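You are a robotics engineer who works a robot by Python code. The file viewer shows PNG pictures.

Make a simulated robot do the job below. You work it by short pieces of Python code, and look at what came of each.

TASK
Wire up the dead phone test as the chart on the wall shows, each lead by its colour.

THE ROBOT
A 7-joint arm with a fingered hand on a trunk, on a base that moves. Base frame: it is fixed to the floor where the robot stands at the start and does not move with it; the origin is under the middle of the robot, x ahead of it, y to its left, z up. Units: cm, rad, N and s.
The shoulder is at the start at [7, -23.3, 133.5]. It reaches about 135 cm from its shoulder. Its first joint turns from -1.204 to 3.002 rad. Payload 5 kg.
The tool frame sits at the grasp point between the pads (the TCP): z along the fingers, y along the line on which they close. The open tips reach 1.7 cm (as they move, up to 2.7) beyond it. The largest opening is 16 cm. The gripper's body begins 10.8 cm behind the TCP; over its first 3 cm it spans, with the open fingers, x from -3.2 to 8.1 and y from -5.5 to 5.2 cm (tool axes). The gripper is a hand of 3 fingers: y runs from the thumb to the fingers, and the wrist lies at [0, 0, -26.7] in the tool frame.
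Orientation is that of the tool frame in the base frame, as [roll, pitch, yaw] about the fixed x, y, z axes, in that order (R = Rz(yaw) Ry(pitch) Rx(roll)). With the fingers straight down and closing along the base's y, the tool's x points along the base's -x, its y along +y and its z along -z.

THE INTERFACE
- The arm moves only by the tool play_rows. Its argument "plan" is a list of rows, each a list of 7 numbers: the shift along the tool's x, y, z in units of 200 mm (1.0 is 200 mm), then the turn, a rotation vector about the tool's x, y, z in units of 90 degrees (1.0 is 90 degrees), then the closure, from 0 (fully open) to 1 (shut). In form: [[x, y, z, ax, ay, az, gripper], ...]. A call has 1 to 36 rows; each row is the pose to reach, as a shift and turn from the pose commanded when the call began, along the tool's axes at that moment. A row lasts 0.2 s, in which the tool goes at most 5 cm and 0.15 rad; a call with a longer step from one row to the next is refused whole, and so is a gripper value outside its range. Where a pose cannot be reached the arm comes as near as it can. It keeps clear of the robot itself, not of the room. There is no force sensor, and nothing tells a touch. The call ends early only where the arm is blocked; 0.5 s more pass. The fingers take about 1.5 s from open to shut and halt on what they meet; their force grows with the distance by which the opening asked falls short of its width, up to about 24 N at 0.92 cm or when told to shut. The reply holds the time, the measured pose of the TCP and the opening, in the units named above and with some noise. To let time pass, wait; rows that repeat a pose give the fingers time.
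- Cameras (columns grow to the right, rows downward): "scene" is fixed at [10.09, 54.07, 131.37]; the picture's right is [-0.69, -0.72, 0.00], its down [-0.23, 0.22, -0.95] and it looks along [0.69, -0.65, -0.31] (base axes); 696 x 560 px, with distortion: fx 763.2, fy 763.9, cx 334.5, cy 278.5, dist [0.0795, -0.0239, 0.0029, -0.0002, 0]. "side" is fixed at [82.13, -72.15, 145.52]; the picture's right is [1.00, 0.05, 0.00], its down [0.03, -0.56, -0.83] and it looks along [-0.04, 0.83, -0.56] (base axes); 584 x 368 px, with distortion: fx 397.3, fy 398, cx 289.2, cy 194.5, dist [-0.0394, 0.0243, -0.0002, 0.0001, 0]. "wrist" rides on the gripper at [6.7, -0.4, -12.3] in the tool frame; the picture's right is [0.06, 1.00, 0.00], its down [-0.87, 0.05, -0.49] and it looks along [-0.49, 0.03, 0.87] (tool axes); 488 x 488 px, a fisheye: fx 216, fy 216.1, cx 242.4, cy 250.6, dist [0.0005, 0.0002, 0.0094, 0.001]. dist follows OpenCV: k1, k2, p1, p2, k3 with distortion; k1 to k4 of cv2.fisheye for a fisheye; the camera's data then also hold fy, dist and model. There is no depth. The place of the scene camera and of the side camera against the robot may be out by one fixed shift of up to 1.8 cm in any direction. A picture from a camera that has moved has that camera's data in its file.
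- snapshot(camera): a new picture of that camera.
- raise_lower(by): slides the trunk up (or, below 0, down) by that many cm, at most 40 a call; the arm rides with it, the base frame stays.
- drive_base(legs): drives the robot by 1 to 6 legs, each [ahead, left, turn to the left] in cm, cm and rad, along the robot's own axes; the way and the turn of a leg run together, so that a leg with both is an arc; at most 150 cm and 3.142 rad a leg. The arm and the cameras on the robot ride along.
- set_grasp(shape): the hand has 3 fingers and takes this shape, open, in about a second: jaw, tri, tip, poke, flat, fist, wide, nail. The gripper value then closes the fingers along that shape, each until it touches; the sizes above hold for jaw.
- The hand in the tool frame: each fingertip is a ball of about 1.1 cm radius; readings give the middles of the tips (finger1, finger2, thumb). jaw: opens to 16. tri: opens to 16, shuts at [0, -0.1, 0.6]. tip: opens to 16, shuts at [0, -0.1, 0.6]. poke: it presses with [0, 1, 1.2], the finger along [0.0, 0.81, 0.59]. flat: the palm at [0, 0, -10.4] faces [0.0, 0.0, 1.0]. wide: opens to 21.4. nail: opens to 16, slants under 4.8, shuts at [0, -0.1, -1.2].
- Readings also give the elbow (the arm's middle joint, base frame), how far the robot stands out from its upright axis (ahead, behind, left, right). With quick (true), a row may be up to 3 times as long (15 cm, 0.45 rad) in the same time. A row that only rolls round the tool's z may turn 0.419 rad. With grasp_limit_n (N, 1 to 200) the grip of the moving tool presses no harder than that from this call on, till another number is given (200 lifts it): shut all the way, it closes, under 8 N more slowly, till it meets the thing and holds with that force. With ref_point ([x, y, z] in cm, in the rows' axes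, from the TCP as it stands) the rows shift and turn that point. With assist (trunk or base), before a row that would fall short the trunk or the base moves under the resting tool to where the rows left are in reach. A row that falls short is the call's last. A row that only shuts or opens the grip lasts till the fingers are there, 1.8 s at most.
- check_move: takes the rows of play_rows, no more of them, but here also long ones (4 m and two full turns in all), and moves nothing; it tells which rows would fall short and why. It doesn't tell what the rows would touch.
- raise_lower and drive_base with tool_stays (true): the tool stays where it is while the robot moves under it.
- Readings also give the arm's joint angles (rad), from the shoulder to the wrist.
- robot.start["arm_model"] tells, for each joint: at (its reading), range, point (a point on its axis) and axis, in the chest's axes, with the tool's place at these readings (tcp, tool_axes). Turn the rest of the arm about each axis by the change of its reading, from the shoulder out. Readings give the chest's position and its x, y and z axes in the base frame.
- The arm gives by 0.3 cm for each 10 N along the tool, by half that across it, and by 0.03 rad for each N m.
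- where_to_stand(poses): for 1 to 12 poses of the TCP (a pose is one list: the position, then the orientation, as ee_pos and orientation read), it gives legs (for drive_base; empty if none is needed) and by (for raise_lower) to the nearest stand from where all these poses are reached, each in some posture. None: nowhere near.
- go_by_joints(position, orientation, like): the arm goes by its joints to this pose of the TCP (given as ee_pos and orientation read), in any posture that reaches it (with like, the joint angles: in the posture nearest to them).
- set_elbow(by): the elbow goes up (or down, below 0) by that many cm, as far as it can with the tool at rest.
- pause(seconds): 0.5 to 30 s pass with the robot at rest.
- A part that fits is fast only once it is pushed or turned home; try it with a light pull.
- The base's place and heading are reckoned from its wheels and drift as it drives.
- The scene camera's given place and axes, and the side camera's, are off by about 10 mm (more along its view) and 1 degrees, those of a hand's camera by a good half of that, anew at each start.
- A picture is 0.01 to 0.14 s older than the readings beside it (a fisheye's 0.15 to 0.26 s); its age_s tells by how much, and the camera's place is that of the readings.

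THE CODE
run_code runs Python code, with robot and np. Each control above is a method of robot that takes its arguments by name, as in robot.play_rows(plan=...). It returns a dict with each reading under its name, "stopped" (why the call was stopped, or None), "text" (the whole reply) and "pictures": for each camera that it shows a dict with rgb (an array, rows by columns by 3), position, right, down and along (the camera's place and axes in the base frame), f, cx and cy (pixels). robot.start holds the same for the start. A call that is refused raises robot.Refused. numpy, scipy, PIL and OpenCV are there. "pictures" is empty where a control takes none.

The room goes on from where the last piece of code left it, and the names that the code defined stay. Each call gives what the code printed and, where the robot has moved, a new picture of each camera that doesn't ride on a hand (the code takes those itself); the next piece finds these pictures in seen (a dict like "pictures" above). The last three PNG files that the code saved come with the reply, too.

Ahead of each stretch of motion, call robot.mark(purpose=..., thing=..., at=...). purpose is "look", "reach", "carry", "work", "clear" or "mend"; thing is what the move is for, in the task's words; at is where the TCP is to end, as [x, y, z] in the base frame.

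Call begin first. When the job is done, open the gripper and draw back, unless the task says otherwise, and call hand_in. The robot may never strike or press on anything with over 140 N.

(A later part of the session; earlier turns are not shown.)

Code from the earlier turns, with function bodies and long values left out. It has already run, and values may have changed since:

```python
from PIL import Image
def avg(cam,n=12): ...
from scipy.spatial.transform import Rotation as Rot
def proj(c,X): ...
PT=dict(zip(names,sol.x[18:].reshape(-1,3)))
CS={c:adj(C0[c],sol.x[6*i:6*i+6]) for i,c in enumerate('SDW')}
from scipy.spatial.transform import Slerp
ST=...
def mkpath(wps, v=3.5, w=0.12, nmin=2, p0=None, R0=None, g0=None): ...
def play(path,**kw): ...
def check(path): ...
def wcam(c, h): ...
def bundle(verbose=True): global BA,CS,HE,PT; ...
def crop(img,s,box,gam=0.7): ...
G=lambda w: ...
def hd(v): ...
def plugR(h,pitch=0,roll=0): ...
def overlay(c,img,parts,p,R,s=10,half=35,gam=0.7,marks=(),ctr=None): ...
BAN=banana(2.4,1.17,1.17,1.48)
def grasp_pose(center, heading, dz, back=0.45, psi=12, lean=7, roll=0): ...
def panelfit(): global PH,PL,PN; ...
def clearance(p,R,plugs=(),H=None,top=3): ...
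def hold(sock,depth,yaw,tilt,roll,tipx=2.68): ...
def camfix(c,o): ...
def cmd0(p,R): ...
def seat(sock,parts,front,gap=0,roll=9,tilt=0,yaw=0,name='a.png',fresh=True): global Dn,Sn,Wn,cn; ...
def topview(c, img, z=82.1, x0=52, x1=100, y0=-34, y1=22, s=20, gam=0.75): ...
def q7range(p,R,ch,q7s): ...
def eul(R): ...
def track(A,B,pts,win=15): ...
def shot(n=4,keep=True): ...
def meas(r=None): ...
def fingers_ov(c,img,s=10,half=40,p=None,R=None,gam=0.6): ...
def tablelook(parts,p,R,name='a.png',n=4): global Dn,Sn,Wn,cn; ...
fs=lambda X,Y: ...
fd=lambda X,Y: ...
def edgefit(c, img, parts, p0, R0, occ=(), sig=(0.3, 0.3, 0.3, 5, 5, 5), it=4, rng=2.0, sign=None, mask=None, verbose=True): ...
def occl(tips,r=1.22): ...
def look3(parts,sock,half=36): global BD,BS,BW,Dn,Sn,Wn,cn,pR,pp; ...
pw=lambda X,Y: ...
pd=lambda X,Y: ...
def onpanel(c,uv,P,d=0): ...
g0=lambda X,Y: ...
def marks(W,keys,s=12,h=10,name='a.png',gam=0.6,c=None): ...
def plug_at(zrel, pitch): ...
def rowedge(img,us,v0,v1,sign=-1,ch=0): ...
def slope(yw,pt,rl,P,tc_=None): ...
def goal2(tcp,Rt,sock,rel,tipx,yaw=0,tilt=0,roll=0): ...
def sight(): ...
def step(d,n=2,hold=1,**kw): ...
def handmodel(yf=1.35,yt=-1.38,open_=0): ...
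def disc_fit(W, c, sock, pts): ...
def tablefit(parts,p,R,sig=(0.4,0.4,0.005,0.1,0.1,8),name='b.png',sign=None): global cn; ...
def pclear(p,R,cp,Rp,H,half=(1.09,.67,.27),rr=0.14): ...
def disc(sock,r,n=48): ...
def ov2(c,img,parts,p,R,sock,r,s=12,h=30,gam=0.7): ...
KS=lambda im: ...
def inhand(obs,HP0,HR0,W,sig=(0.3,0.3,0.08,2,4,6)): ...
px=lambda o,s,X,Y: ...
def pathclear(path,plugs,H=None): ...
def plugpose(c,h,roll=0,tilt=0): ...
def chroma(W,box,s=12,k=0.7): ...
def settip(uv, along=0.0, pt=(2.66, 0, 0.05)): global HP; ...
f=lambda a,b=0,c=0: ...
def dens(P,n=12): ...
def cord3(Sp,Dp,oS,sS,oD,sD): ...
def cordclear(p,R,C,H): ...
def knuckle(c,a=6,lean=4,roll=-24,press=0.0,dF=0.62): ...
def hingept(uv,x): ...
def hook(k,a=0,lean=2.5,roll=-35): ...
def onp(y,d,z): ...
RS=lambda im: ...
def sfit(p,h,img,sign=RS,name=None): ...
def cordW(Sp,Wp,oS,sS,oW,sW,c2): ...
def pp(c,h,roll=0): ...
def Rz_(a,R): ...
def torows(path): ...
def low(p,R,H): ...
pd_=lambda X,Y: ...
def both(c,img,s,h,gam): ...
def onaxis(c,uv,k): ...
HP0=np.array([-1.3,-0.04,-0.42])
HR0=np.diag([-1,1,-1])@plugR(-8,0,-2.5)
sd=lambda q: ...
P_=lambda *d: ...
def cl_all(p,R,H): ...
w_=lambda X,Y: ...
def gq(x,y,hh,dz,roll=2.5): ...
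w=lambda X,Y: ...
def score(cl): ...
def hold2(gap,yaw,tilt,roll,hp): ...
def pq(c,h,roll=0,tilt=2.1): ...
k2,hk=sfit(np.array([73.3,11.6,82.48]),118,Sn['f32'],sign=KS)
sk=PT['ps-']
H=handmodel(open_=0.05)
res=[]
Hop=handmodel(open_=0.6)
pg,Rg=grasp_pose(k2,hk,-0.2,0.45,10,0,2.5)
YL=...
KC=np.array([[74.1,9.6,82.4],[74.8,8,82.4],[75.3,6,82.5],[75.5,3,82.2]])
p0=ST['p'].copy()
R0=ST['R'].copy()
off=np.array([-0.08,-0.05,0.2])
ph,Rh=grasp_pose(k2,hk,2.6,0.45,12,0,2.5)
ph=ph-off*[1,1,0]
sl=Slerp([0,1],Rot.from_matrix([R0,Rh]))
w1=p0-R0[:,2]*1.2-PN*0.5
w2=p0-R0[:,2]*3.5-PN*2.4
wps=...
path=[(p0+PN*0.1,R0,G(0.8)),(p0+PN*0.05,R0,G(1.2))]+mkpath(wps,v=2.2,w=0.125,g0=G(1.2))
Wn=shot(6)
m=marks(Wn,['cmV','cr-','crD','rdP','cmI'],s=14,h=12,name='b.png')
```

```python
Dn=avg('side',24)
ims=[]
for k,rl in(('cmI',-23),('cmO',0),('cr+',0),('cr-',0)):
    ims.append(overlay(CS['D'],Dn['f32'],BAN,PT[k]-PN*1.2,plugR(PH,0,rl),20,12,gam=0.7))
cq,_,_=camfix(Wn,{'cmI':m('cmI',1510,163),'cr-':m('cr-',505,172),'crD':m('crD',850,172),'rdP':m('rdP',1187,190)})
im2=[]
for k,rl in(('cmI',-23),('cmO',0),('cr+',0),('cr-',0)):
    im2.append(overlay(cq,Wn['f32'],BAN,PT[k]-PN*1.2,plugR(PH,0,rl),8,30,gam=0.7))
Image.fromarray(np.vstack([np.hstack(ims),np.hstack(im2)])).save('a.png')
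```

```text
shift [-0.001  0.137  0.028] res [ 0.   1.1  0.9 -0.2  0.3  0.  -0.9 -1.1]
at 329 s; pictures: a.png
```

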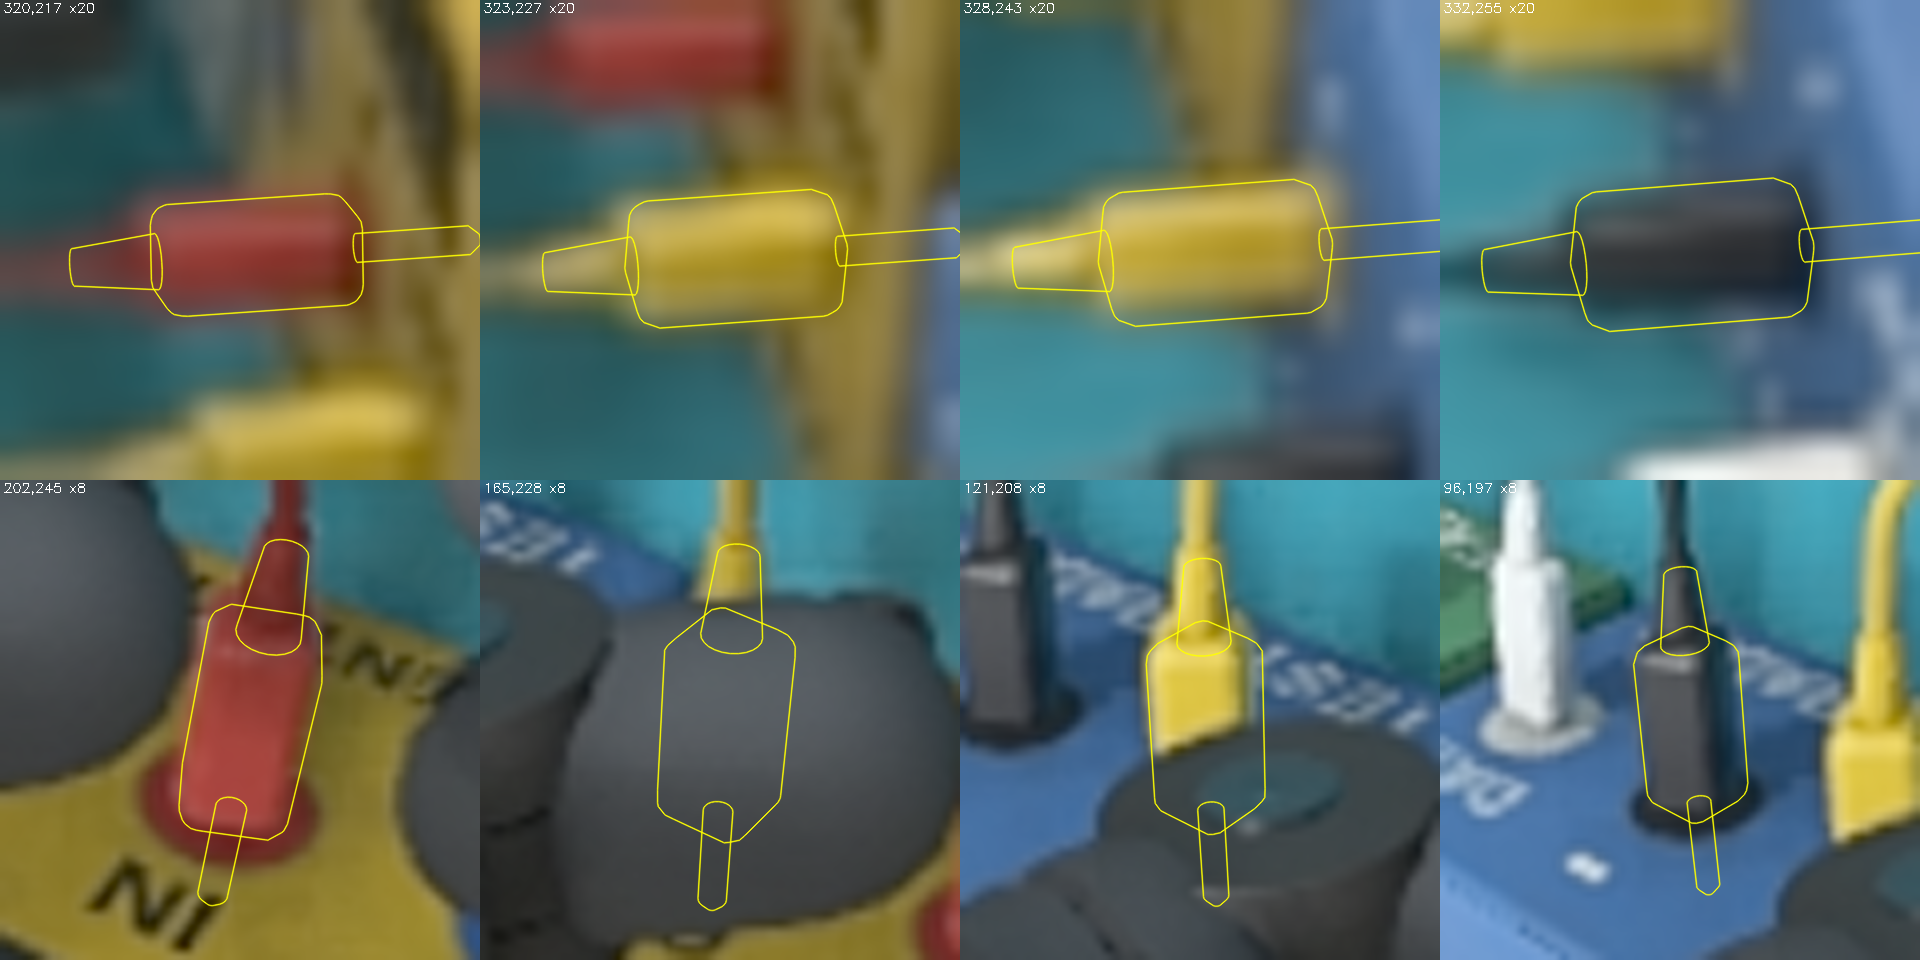

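```python
robot.mark(purpose='reach',thing='black lead, free plug',at=[float(x) for x in ph])
wps2=[(np.array([79.8,5.0,89.8]),sl(0.4).as_matrix(),G(1.6)),(np.array([74.6,10.0,87.6]),sl(0.9).as_matrix(),G(1.6)),(ph,Rh,G(1.6))]
path=mkpath(wps2,v=2.2,w=0.125)
print(min(min(c[0] for c in clearance(p+off,R,plugs=('cmO','ps+','cr+','cmI'),H=handmodel(open_=0.6),top=12) if c[2]!='table') for p,R,g in path), len(path))
play(path)
tablelook(BAN,k2,plugR(hk))
k2b,Rk=tablefit(BAN,k2,plugR(hk),sign=KS)
```

```text
2.42 18
stopped None | t 333.1 | pos [73.92 10.47 84.68] err [-0.009 -0.14   0.206] roterr deg [ 0.349 -0.117 -0.05 ] | open 1.47
  tips [[1.5, 1.85, -1.07], [-1.53, 1.73, -1.13], [0.03, -1.99, -1.3]] q [1.738, 0.534, -2.213, 1.59, -1.042, 0.155, -1.119] elbow [49.92, -15.61, 142.94]
tcp [73.919 10.582 84.689] tips (B,F,T) in plug frame [array([-3.04,  1.28,  3.33]), array([-0.05,  1.79,  3.42]), array([-0.81, -2.18,  3.43])]
edge fit change [ 0.04  0.13 -0.    0.02 -0.    0.06] n 134 rms px 0.56 mean 0.02
edge fit change [ 0.    0.   -0.    0.02 -0.   -0.  ] n 134 rms px 0.57 mean 0.02
plug [73.183 11.607 82.48 ] heading 111.9 offset [-0.01  -0.027  0.214]
at 333 s; pictures: scene, side, a.png, b.png
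```

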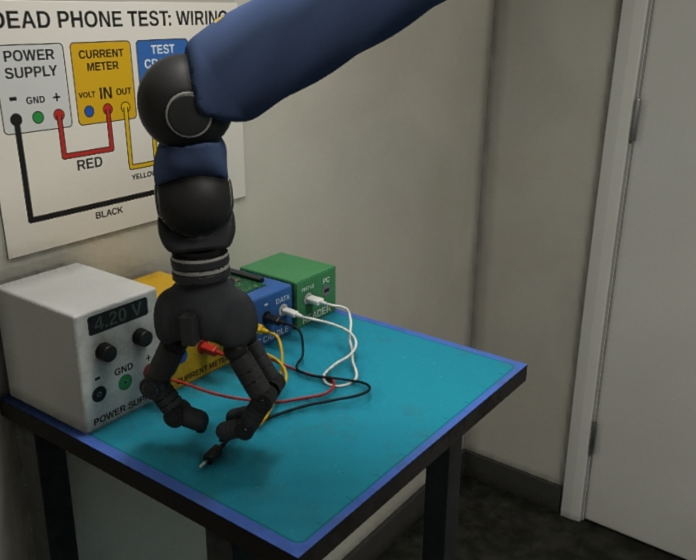

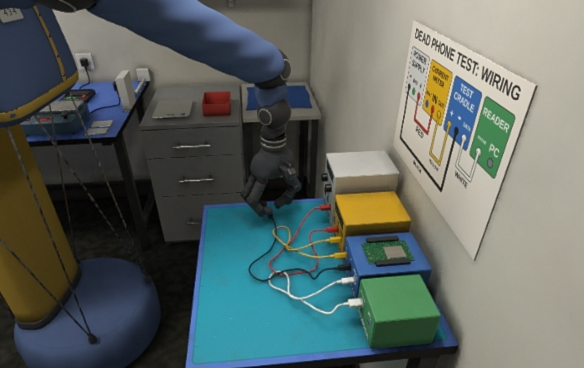

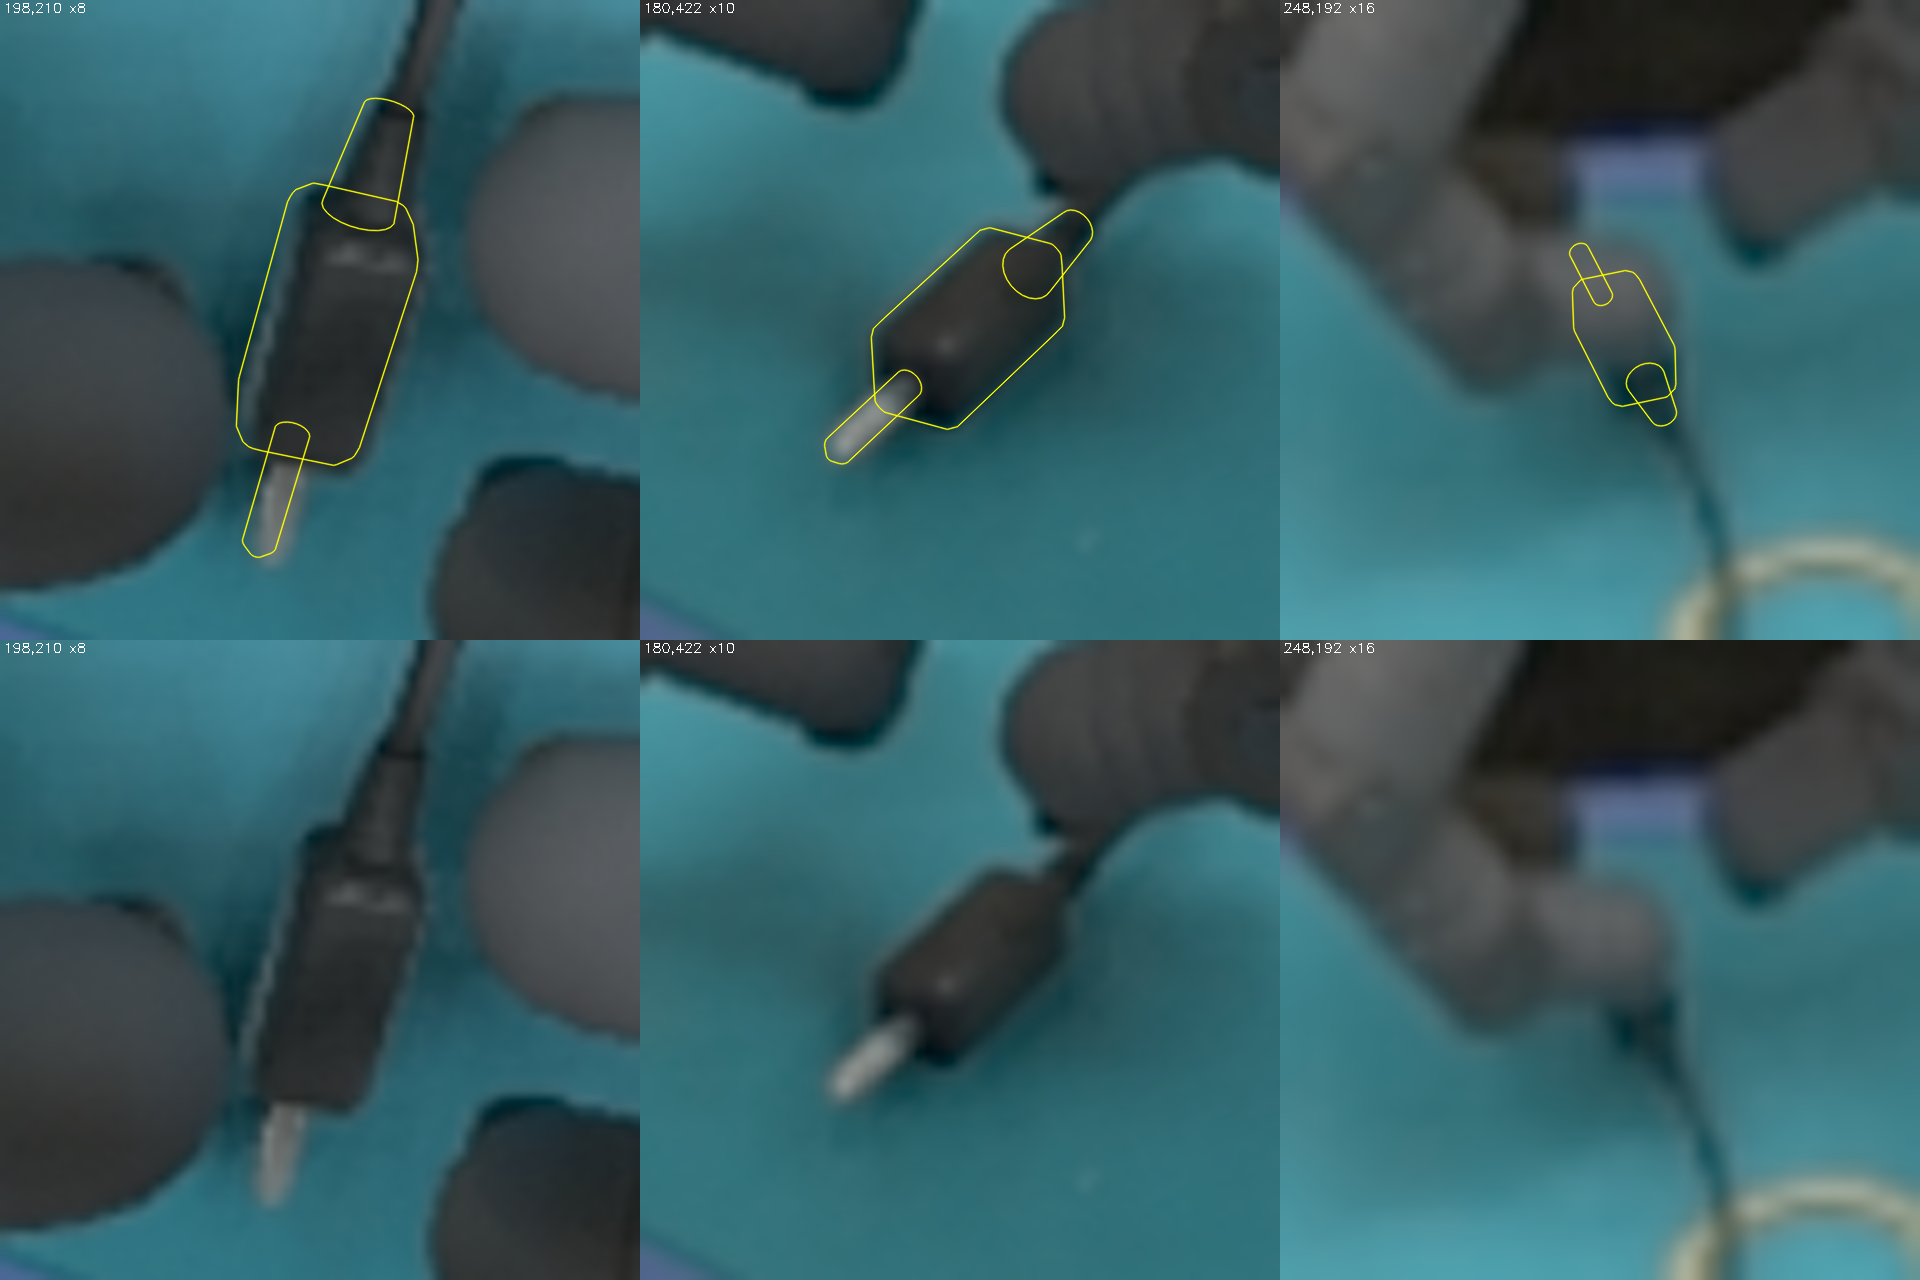

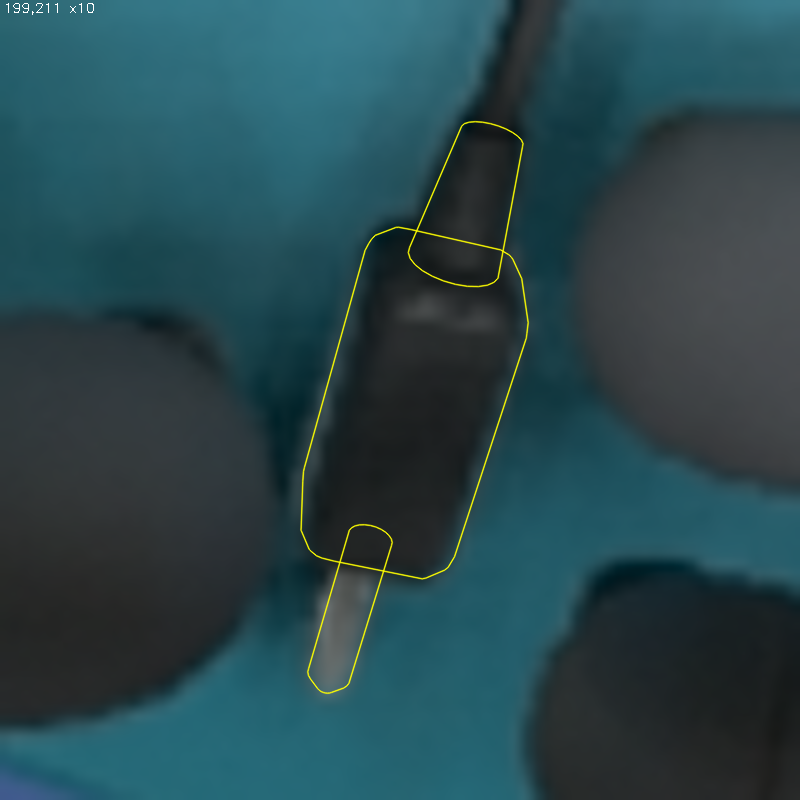

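```python
hk=hd(Rk[:,0]); off=Wn['tcp']-ST['p']; off[2]=0
pg,Rg=grasp_pose(k2b-off,hk,-0.2,0.45,10,0,2.5)
robot.mark(purpose='reach',thing='black lead, free plug',at=[float(x) for x in pg])
path=mkpath([(pg+[0,0,0.9],Rg,G(1.6)),(pg,Rg,G(1.6))],v=1.0)
play(path+[path[-1]])
tablelook(BAN,k2b,Rk)
k2c,Rkc=tablefit(BAN,k2b,Rk,sign=KS)
print([(Rkc.T@(Wn['tcp']+Wn['Rt']@t-k2c)).round(2) for t in Wn['tips']])
```

```text
stopped None | t 334.2 | pos [73.7  10.65 81.9 ] err [-0.008  0.09   0.225] roterr deg [ 0.165 -0.328 -0.06 ] | open 1.48
  tips [[1.5, 1.85, -1.07], [-1.53, 1.73, -1.13], [0.03, -1.99, -1.3]] q [1.698, 0.529, -2.211, 1.571, -1.025, 0.127, -1.093] elbow [49.98, -15.69, 141.01]
tcp [73.832 10.465 81.935] tips (B,F,T) in plug frame [array([-3.1 ,  1.35,  0.58]), array([-0.09,  1.75,  0.66]), array([-0.99, -2.19,  0.68])]
edge fit change [-0.1  -0.03 -0.    0.03  0.   -0.05] n 140 rms px 0.84 mean 0.20
edge fit change [ 0.    0.   -0.    0.03  0.    0.  ] n 140 rms px 0.83 mean 0.19
plug [73.251 11.526 82.479] heading 111.9 offset [ 0.124 -0.095  0.26 ]
[array([-3.  ,  1.38,  0.58]), array([0.  , 1.78, 0.66]), array([-0.89, -2.15,  0.69])]
at 334 s; pictures: scene, side, a.png, b.png
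```

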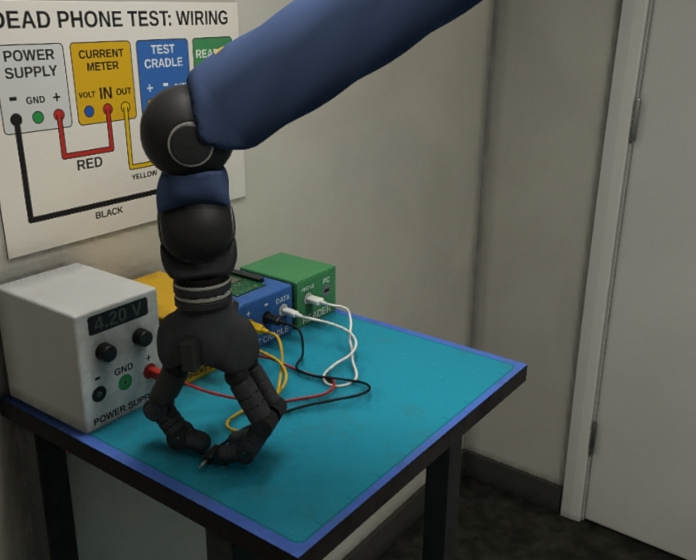

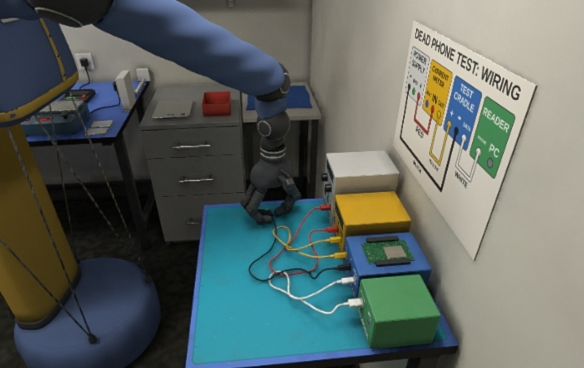

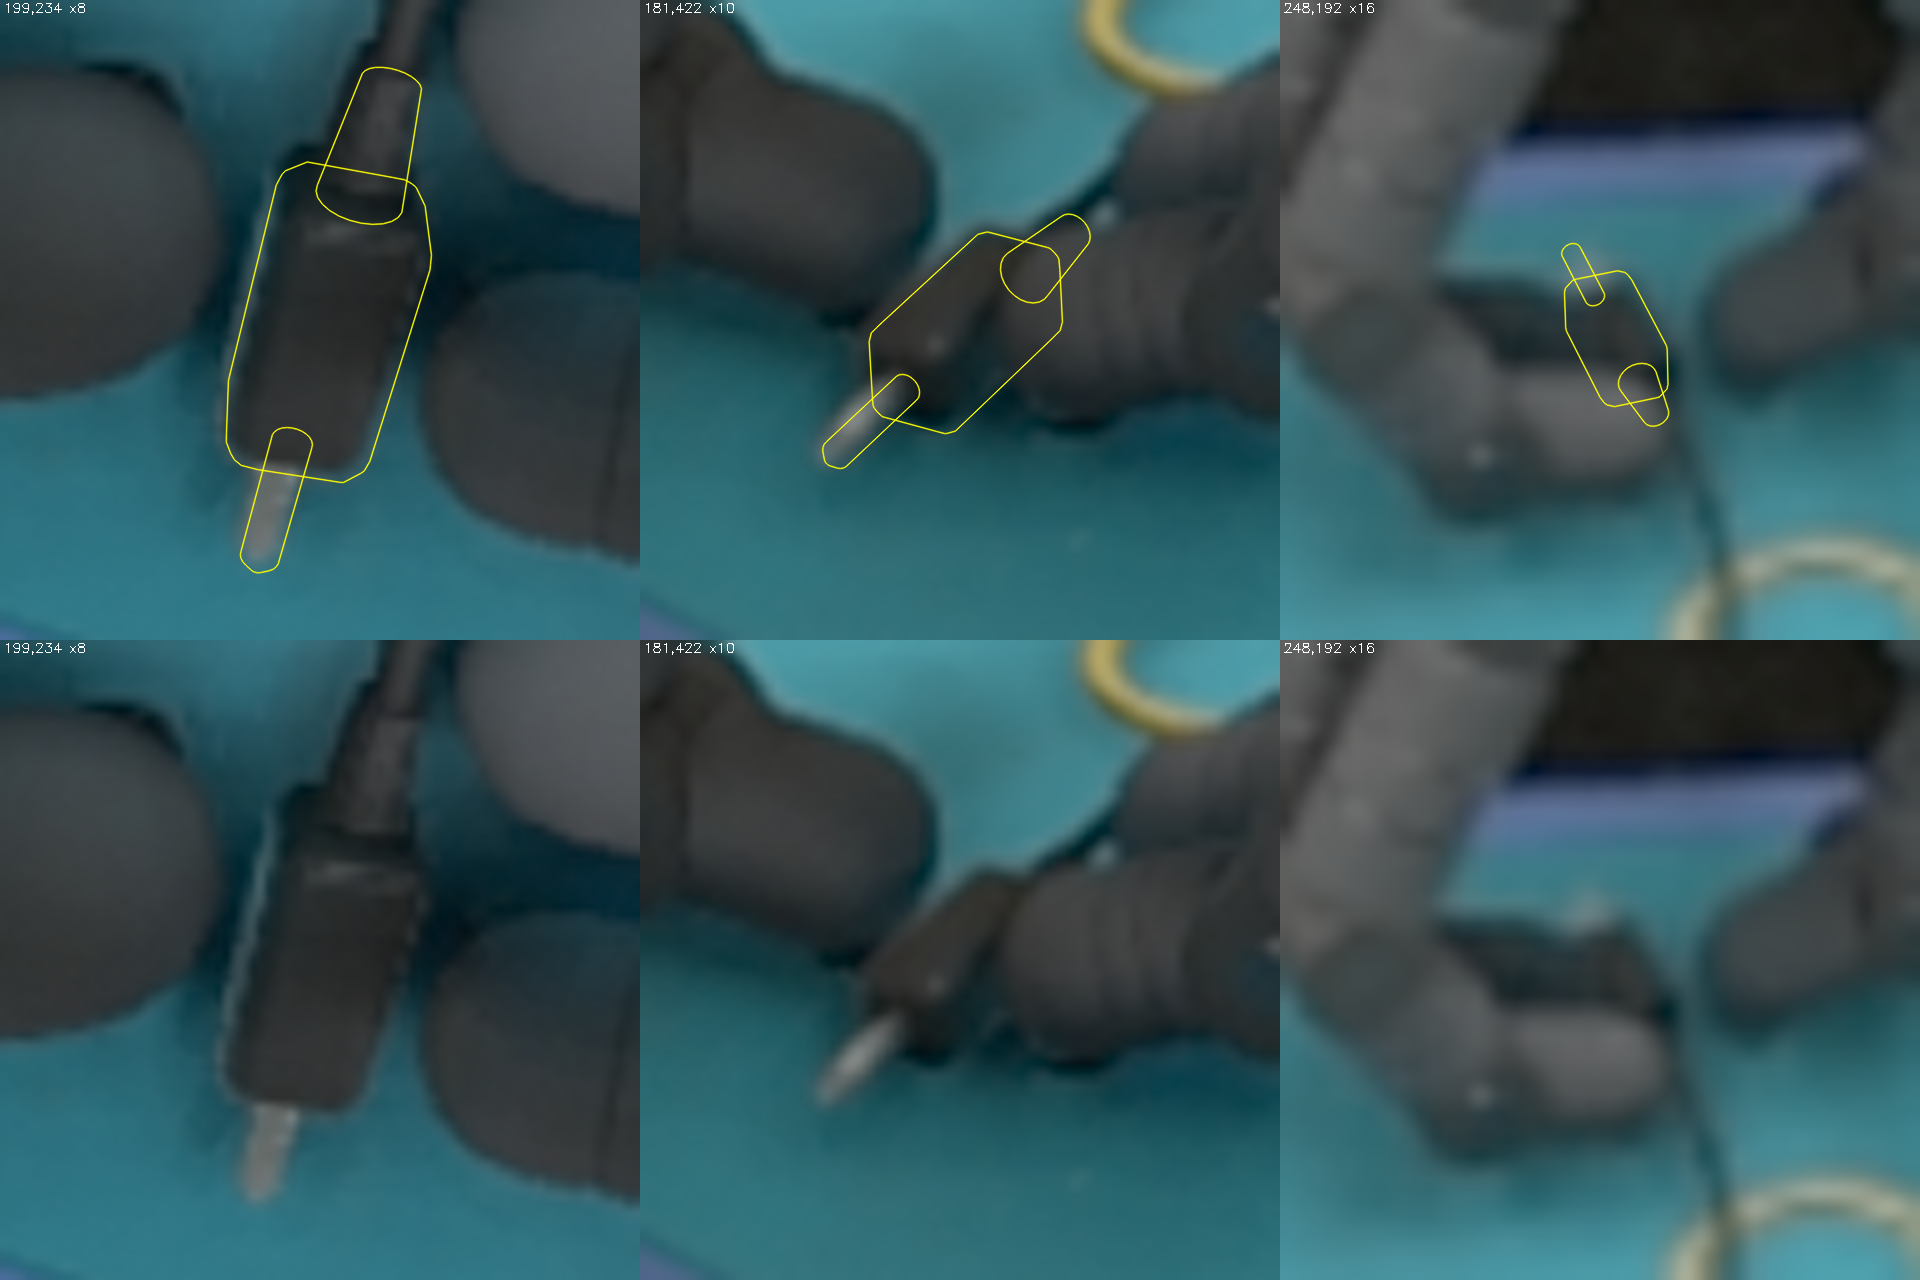

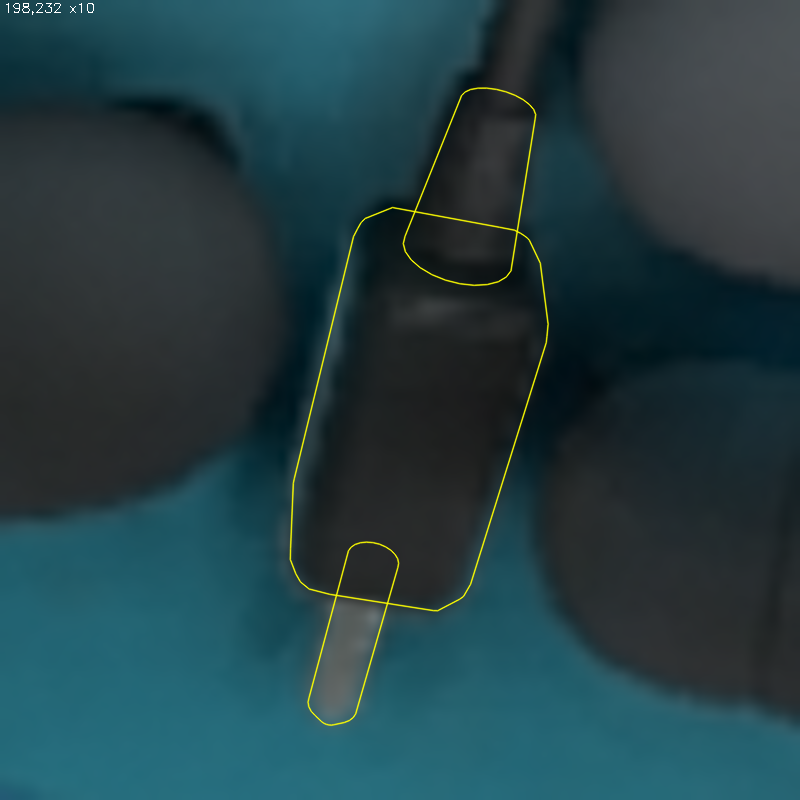

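```python
p0=ST['p'].copy(); R0=ST['R'].copy()
play([(p0,R0,G(w)) for w in(1.2,0.85,0.5,0.2,0.05)],grasp_limit_n=16)
robot.mark(purpose='carry',thing='black lead plug to supply minus',at=[float(x) for x in p0+[0,0,2.2]])
play([(p0+[0,0,z],R0,G(0.05)) for z in(0.3,0.9,1.6,2.2)])
Wn=shot(6); Sn=avg('scene',6); Dn=avg('side',10); cn=wcam(Wn,HE)
pp=Wn['tcp']+Wn['Rt']@HP0; pR=Wn['Rt']@HR0
def bx(c,ctr,h_):
    u=proj(c,ctr)[0]; return np.array([int(u[0]-h_),int(u[1]-h_),int(u[0]-h_)+2*h_,int(u[1]-h_)+2*h_])
BW=bx(cn,pp,40); BS=bx(CS['S'],pp,30); print(BW,BS)
Image.fromarray(np.hstack([crop(Wn['f32'],12,BW,0.6),crop(Sn['f32'],16,BS,0.6)])).save('a.png')
Image.fromarray(np.hstack([overlay(cn,Wn['f32'],BAN,pp,pR,8,40,0.6),overlay(CS['S'],Sn['f32'],BAN,pp,pR,10,32,0.6),overlay(CS['D'],Dn['f32'],BAN,pp,pR,16,20,0.6)])).save('b.png')
```

```text
stopped None | t 335.6 | pos [73.75 10.64 81.88] err [0.042 0.08  0.205] roterr deg [ 0.262 -0.267 -0.06 ] | open 0.67
  tips [[1.54, 1.24, -1.28], [-1.46, 1.37, -1.26], [-0.03, -1.36, -1.55]] q [1.698, 0.529, -2.211, 1.569, -1.025, 0.129, -1.094] elbow [50.21, -15.79, 140.88]
stopped None | t 337.0 | pos [73.65 10.49 84.04] err [-0.058 -0.07   0.165] roterr deg [ 0.262 -0.267 -0.06 ] | open 0.65
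  tips [[1.54, 1.24, -1.28], [-1.46, 1.37, -1.26], [-0.04, -1.39, -1.39]] q [1.723, 0.539, -2.203, 1.59, -1.045, 0.138, -1.089] elbow [49.74, -16.07, 142.45]
[198 232 278 312] [181 408 241 468]
at 340 s; pictures: scene, side, a.png, b.png
```

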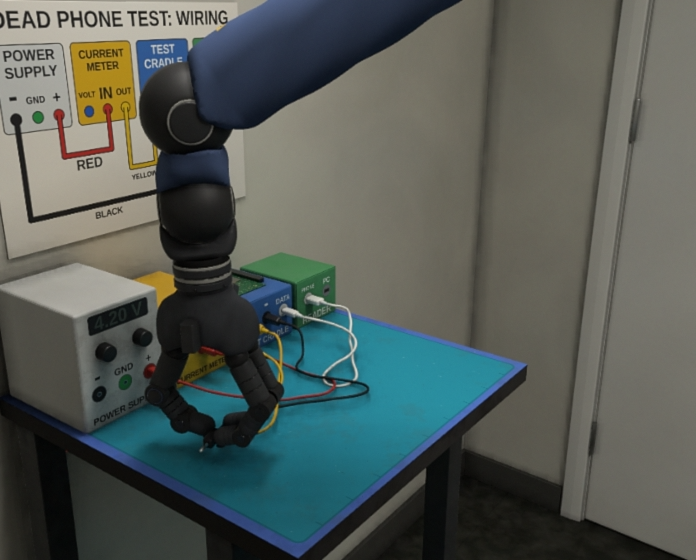

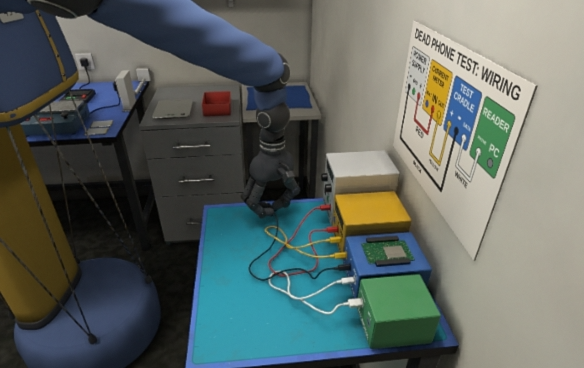

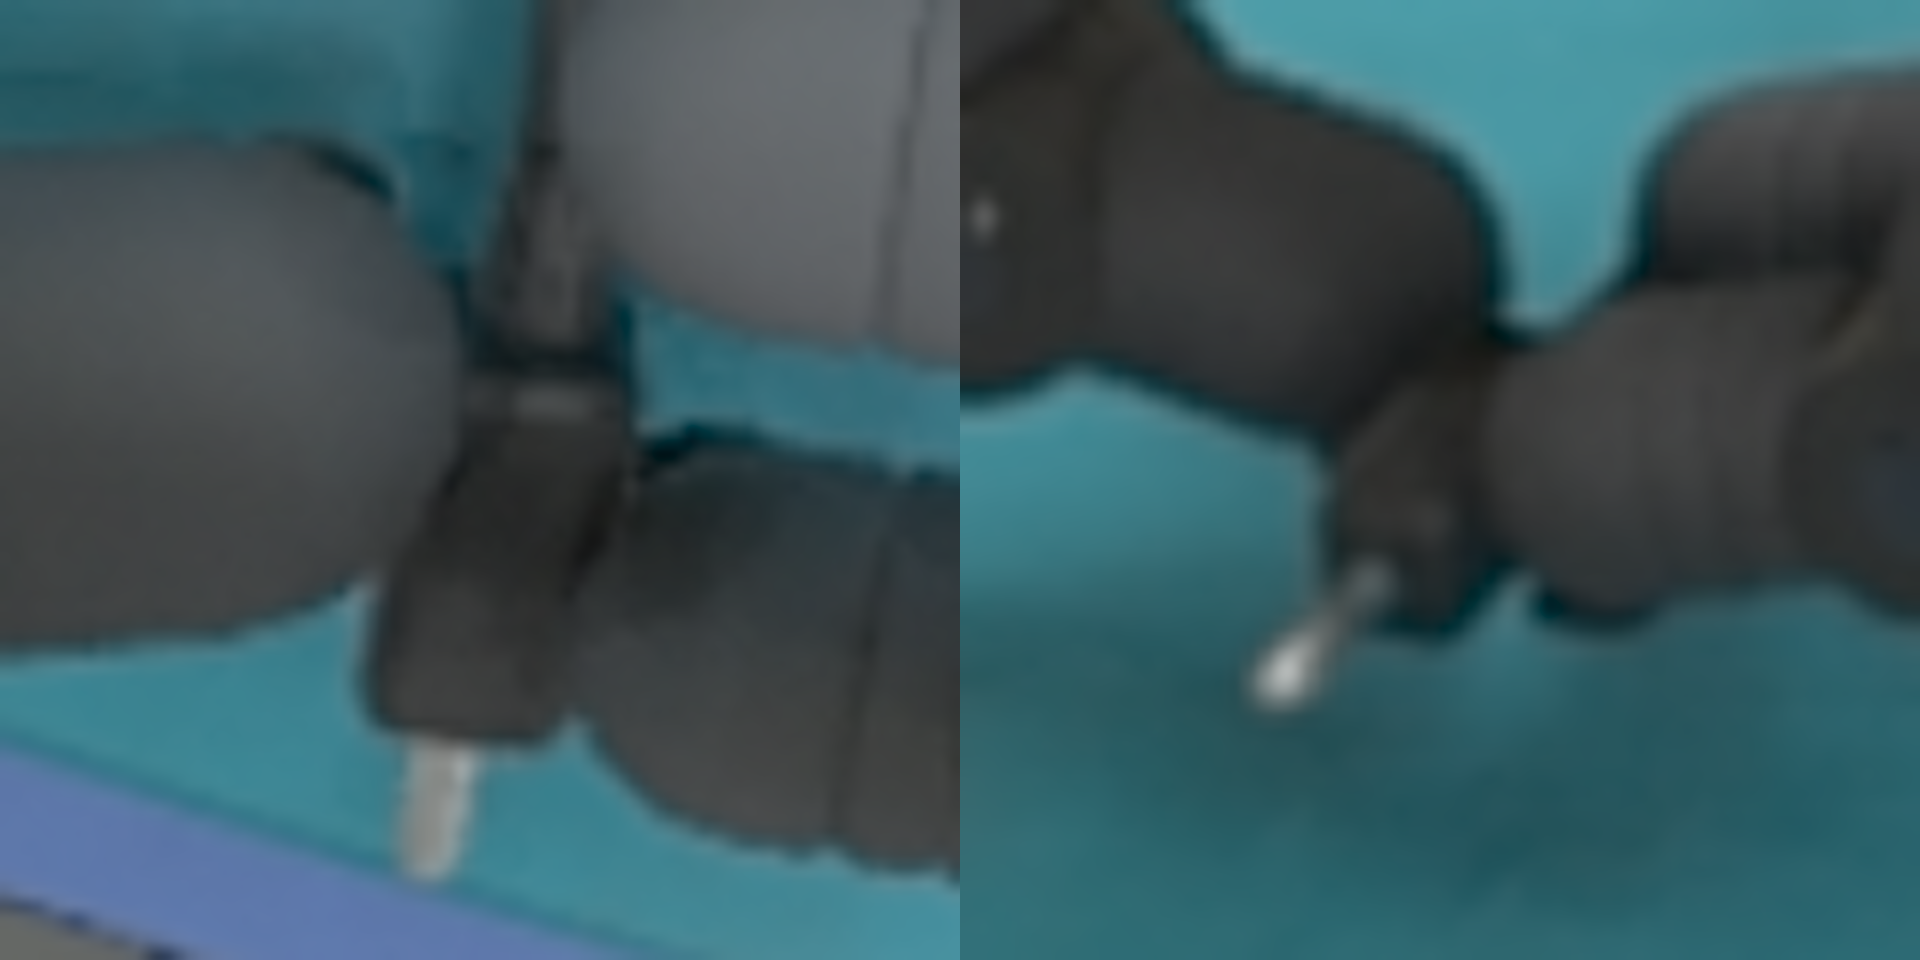

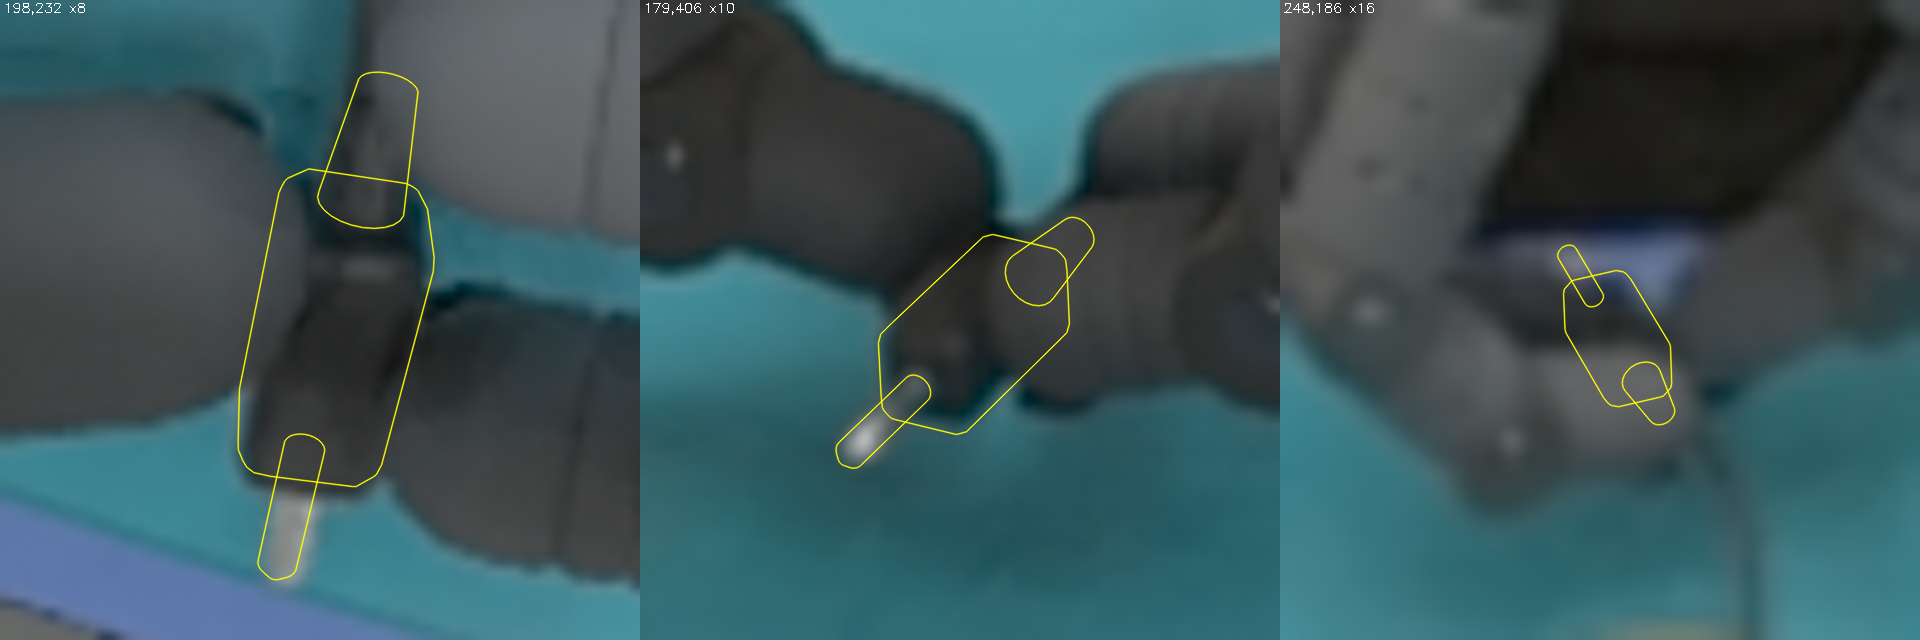

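```python
ps_=lambda X,Y:np.array([BS[0]+(X-960+0.5)/16-0.5,BS[1]+(Y+0.5)/16-0.5])
obs=[(cn,(2.66,0,0.05),pw(429,878),0.5),(cn,(1.15,0,0.55),pw(462,735),0.8),(cn,(-1.15,0,0.53),pw(545,400),0.8),(cn,(-1.2,0,0.3),pw(545,345),1.0),(CS['S'],(2.55,0,0),ps_(1278,685),0.8),(CS['S'],(1.2,0,0),ps_(1377,575),1.0)]
HP,HR=inhand(obs,HP0,HR0,Wn,sig=(0.3,0.15,0.12,0.1,4,4))
pp=Wn['tcp']+Wn['Rt']@HP; pR=Wn['Rt']@HR
Image.fromarray(np.hstack([overlay(cn,Wn['f32'],BAN,pp,pR,10,40,0.6),overlay(CS['S'],Sn['f32'],BAN,pp,pR,16,25,0.6)])).save('b.png')
sk=PT['ps-']; ROLL,TILT,YAW=-26.5,3,0; PLG=('ps+','cmI')
off=np.array([-0.05,-0.05,0.2])
wp=[plugpose((74.3,12.0,86.6),100,0,0),plugpose((77.5,14.0,88.2),55,-10,1),plugpose((81.3,15.9,87.3),18,-23,2.5),hold(sk,-1.4,YAW,TILT,ROLL)]
path=mkpath([(p-off,R,G(0.05)) for p,R in wp],v=2.0,w=0.115)
pathclear([(p+off,R,g) for p,R,g in path],PLG,H=handmodel(open_=0.05)); check(path)
for d in(0,0.8): print(clearance(*hold(sk,d,YAW,TILT,ROLL),plugs=PLG,H=handmodel(open_=0.05),top=4))
```

```text
HP [-1.316 -0.011 -0.52 ] yaw -6.7 tilt -0.7 roll -2.5 res [-0.3 -0.3  0.7  1.  -0.1 -1.2 -0.1  0.7 -0.3  0.2 -0.   0.4]
0 [73.8 10.5 84.4] [(5.34, 'Tprox', 'relief ps+')]
1 [74.2 10.6 85.2] [(4.98, 'Tprox', 'relief ps+')]
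2 [74.5 10.7 85.9] [(4.76, 'Tprox', 'relief ps+')]
3 [74.9 10.8 86.3] [(4.6, 'Tprox', 'knR')]
4 [75.2 11.  86.6] [(4.39, 'Tmid', 'relief ps+')]
5 [75.5 11.3 86.9] [(4.3, 'Tmid', 'relief ps+')]
6 [75.7 11.6 87.2] [(4.3, 'Tmid', 'relief ps+')]
7 [76.  11.9 87.4] [(4.16, 'Tprox', 'knR')]
8 [76.3 12.2 87.5] [(4.08, 'Tprox', 'knR')]
9 [76.6 12.5 87.6] [(4.07, 'Tprox', 'knR')]
10 [76.9 12.8 87.7] [(4.1, 'Tprox', 'knR')]
11 [77.3 13.1 87.6] [(4.18, 'Tprox', 'knR')]
12 [77.7 13.5 87.6] [(4.22, 'Tmid', 'relief ps+')]
13 [78.1 13.8 87.5] [(4.17, 'Tmid', 'relief ps+')]
14 [78.5 14.2 87.3] [(4.12, 'Tmid', 'relief ps+')]
15 [79.1 14.6 87.1] [(4.03, 'Tmid', 'relief ps+')]
16 [79.7 15.  86.9] [(3.91, 'Tmid', 'relief ps+')]
17 [80.7 15.4 86.6] [(3.7, 'Tmid', 'relief ps+')]
18 [82.2 15.8 85.9] [(2.73, 'Tprox', 'knR')]
19 [82.8 15.9 85.7] [(2.28, 'Tprox', 'knR')]
every row is in reach
fingertips at the last pose, as now bent (base frame): [[81.1, 16.8, 86.3], [83.9, 17.8, 86.3], [83.1, 14.9, 87.5]]
[(1.12, 'Tprox', 'knR'), (1.3, 'Tprox', 'knL'), (1.51, 'Fdist', 'ps'), (1.52, 'palm', 'ps')]
[(0.71, 'Fdist', 'ps'), (0.81, 'Tprox', 'knR'), (0.89, 'Tprox', 'knL'), (0.93, 'palm', 'ps')]
at 342 s; pictures: scene, side, b.png
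```

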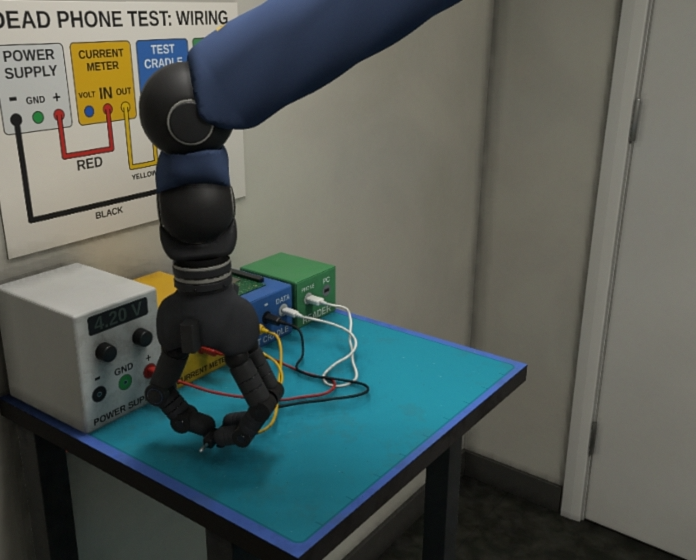

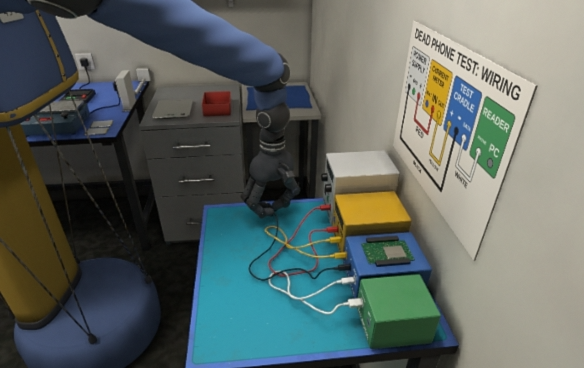

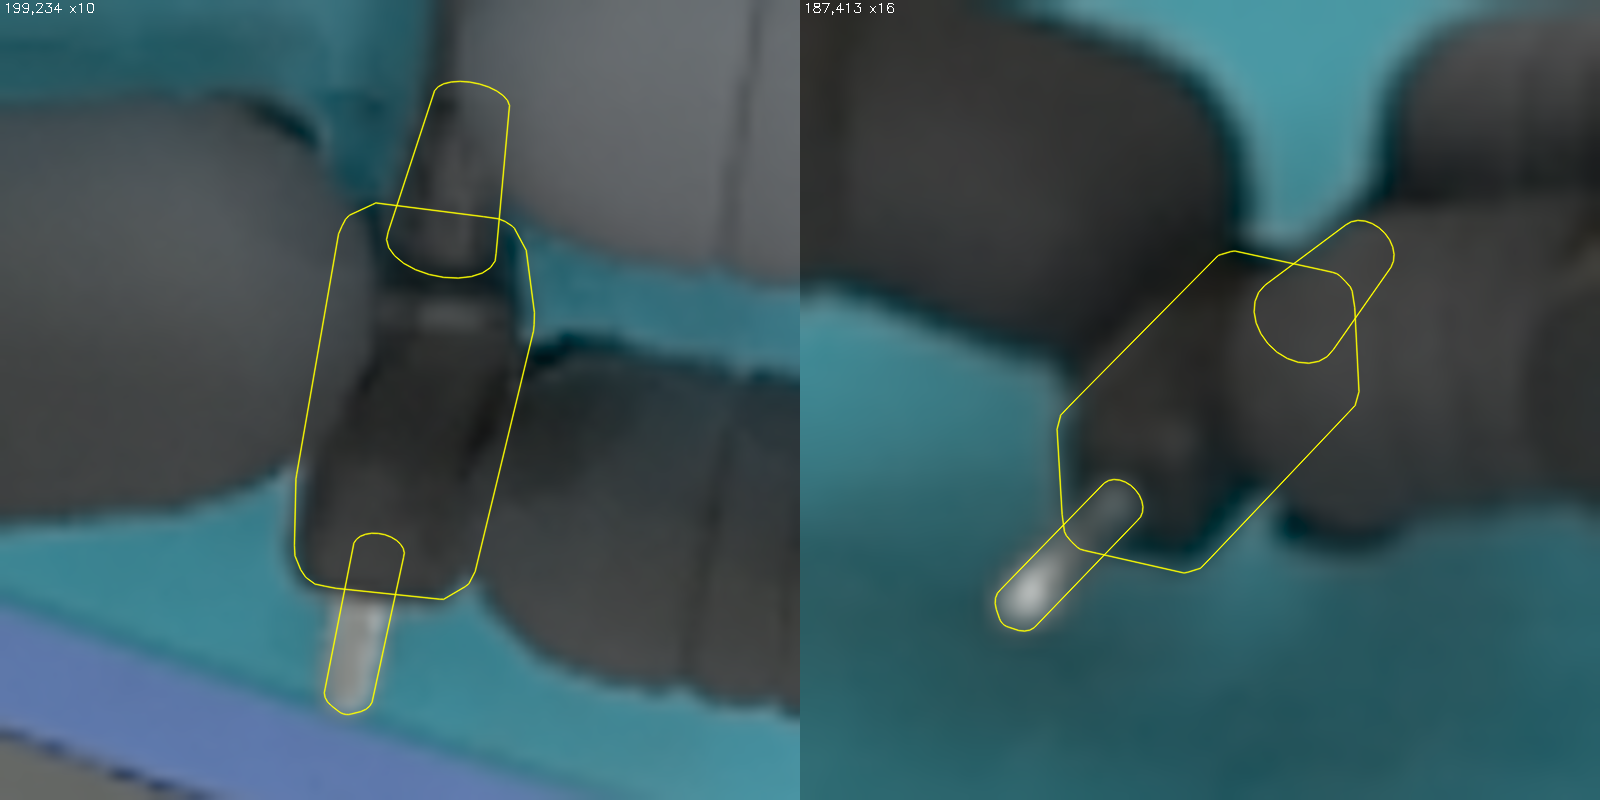

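```python
TILT=2.5
wp[-1]=hold(sk,-1.4,YAW,TILT,ROLL)
path=mkpath([(p-off,R,G(0.05)) for p,R in wp],v=2.0,w=0.115)
robot.mark(purpose='carry',thing='black lead plug to supply minus',at=[float(x) for x in path[-1][0]])
play(path+[path[-1]])
look3(BAN,sk); m=marks(Wn,['ps-','psG','ps+','cr-','crD'],s=14,h=12,name='b.png')
```

```text
stopped None | t 346.5 | pos [82.68 15.83 85.82] err [-0.122 -0.135  0.306] roterr deg [-0.027 -0.126  0.009] | open 0.64
  tips [[1.54, 1.24, -1.28], [-1.46, 1.41, -1.22], [-0.04, -1.39, -1.39]] q [1.644, 0.229, -2.147, 1.312, -1.356, -0.089, 0.838] elbow [55.63, 0.37, 139.39]
tcp [82.839 15.762 85.748] boxes [199 261 271 333] [299 173 335 209]
at 347 s; pictures: scene, side, a.png, o.png, b.png
```

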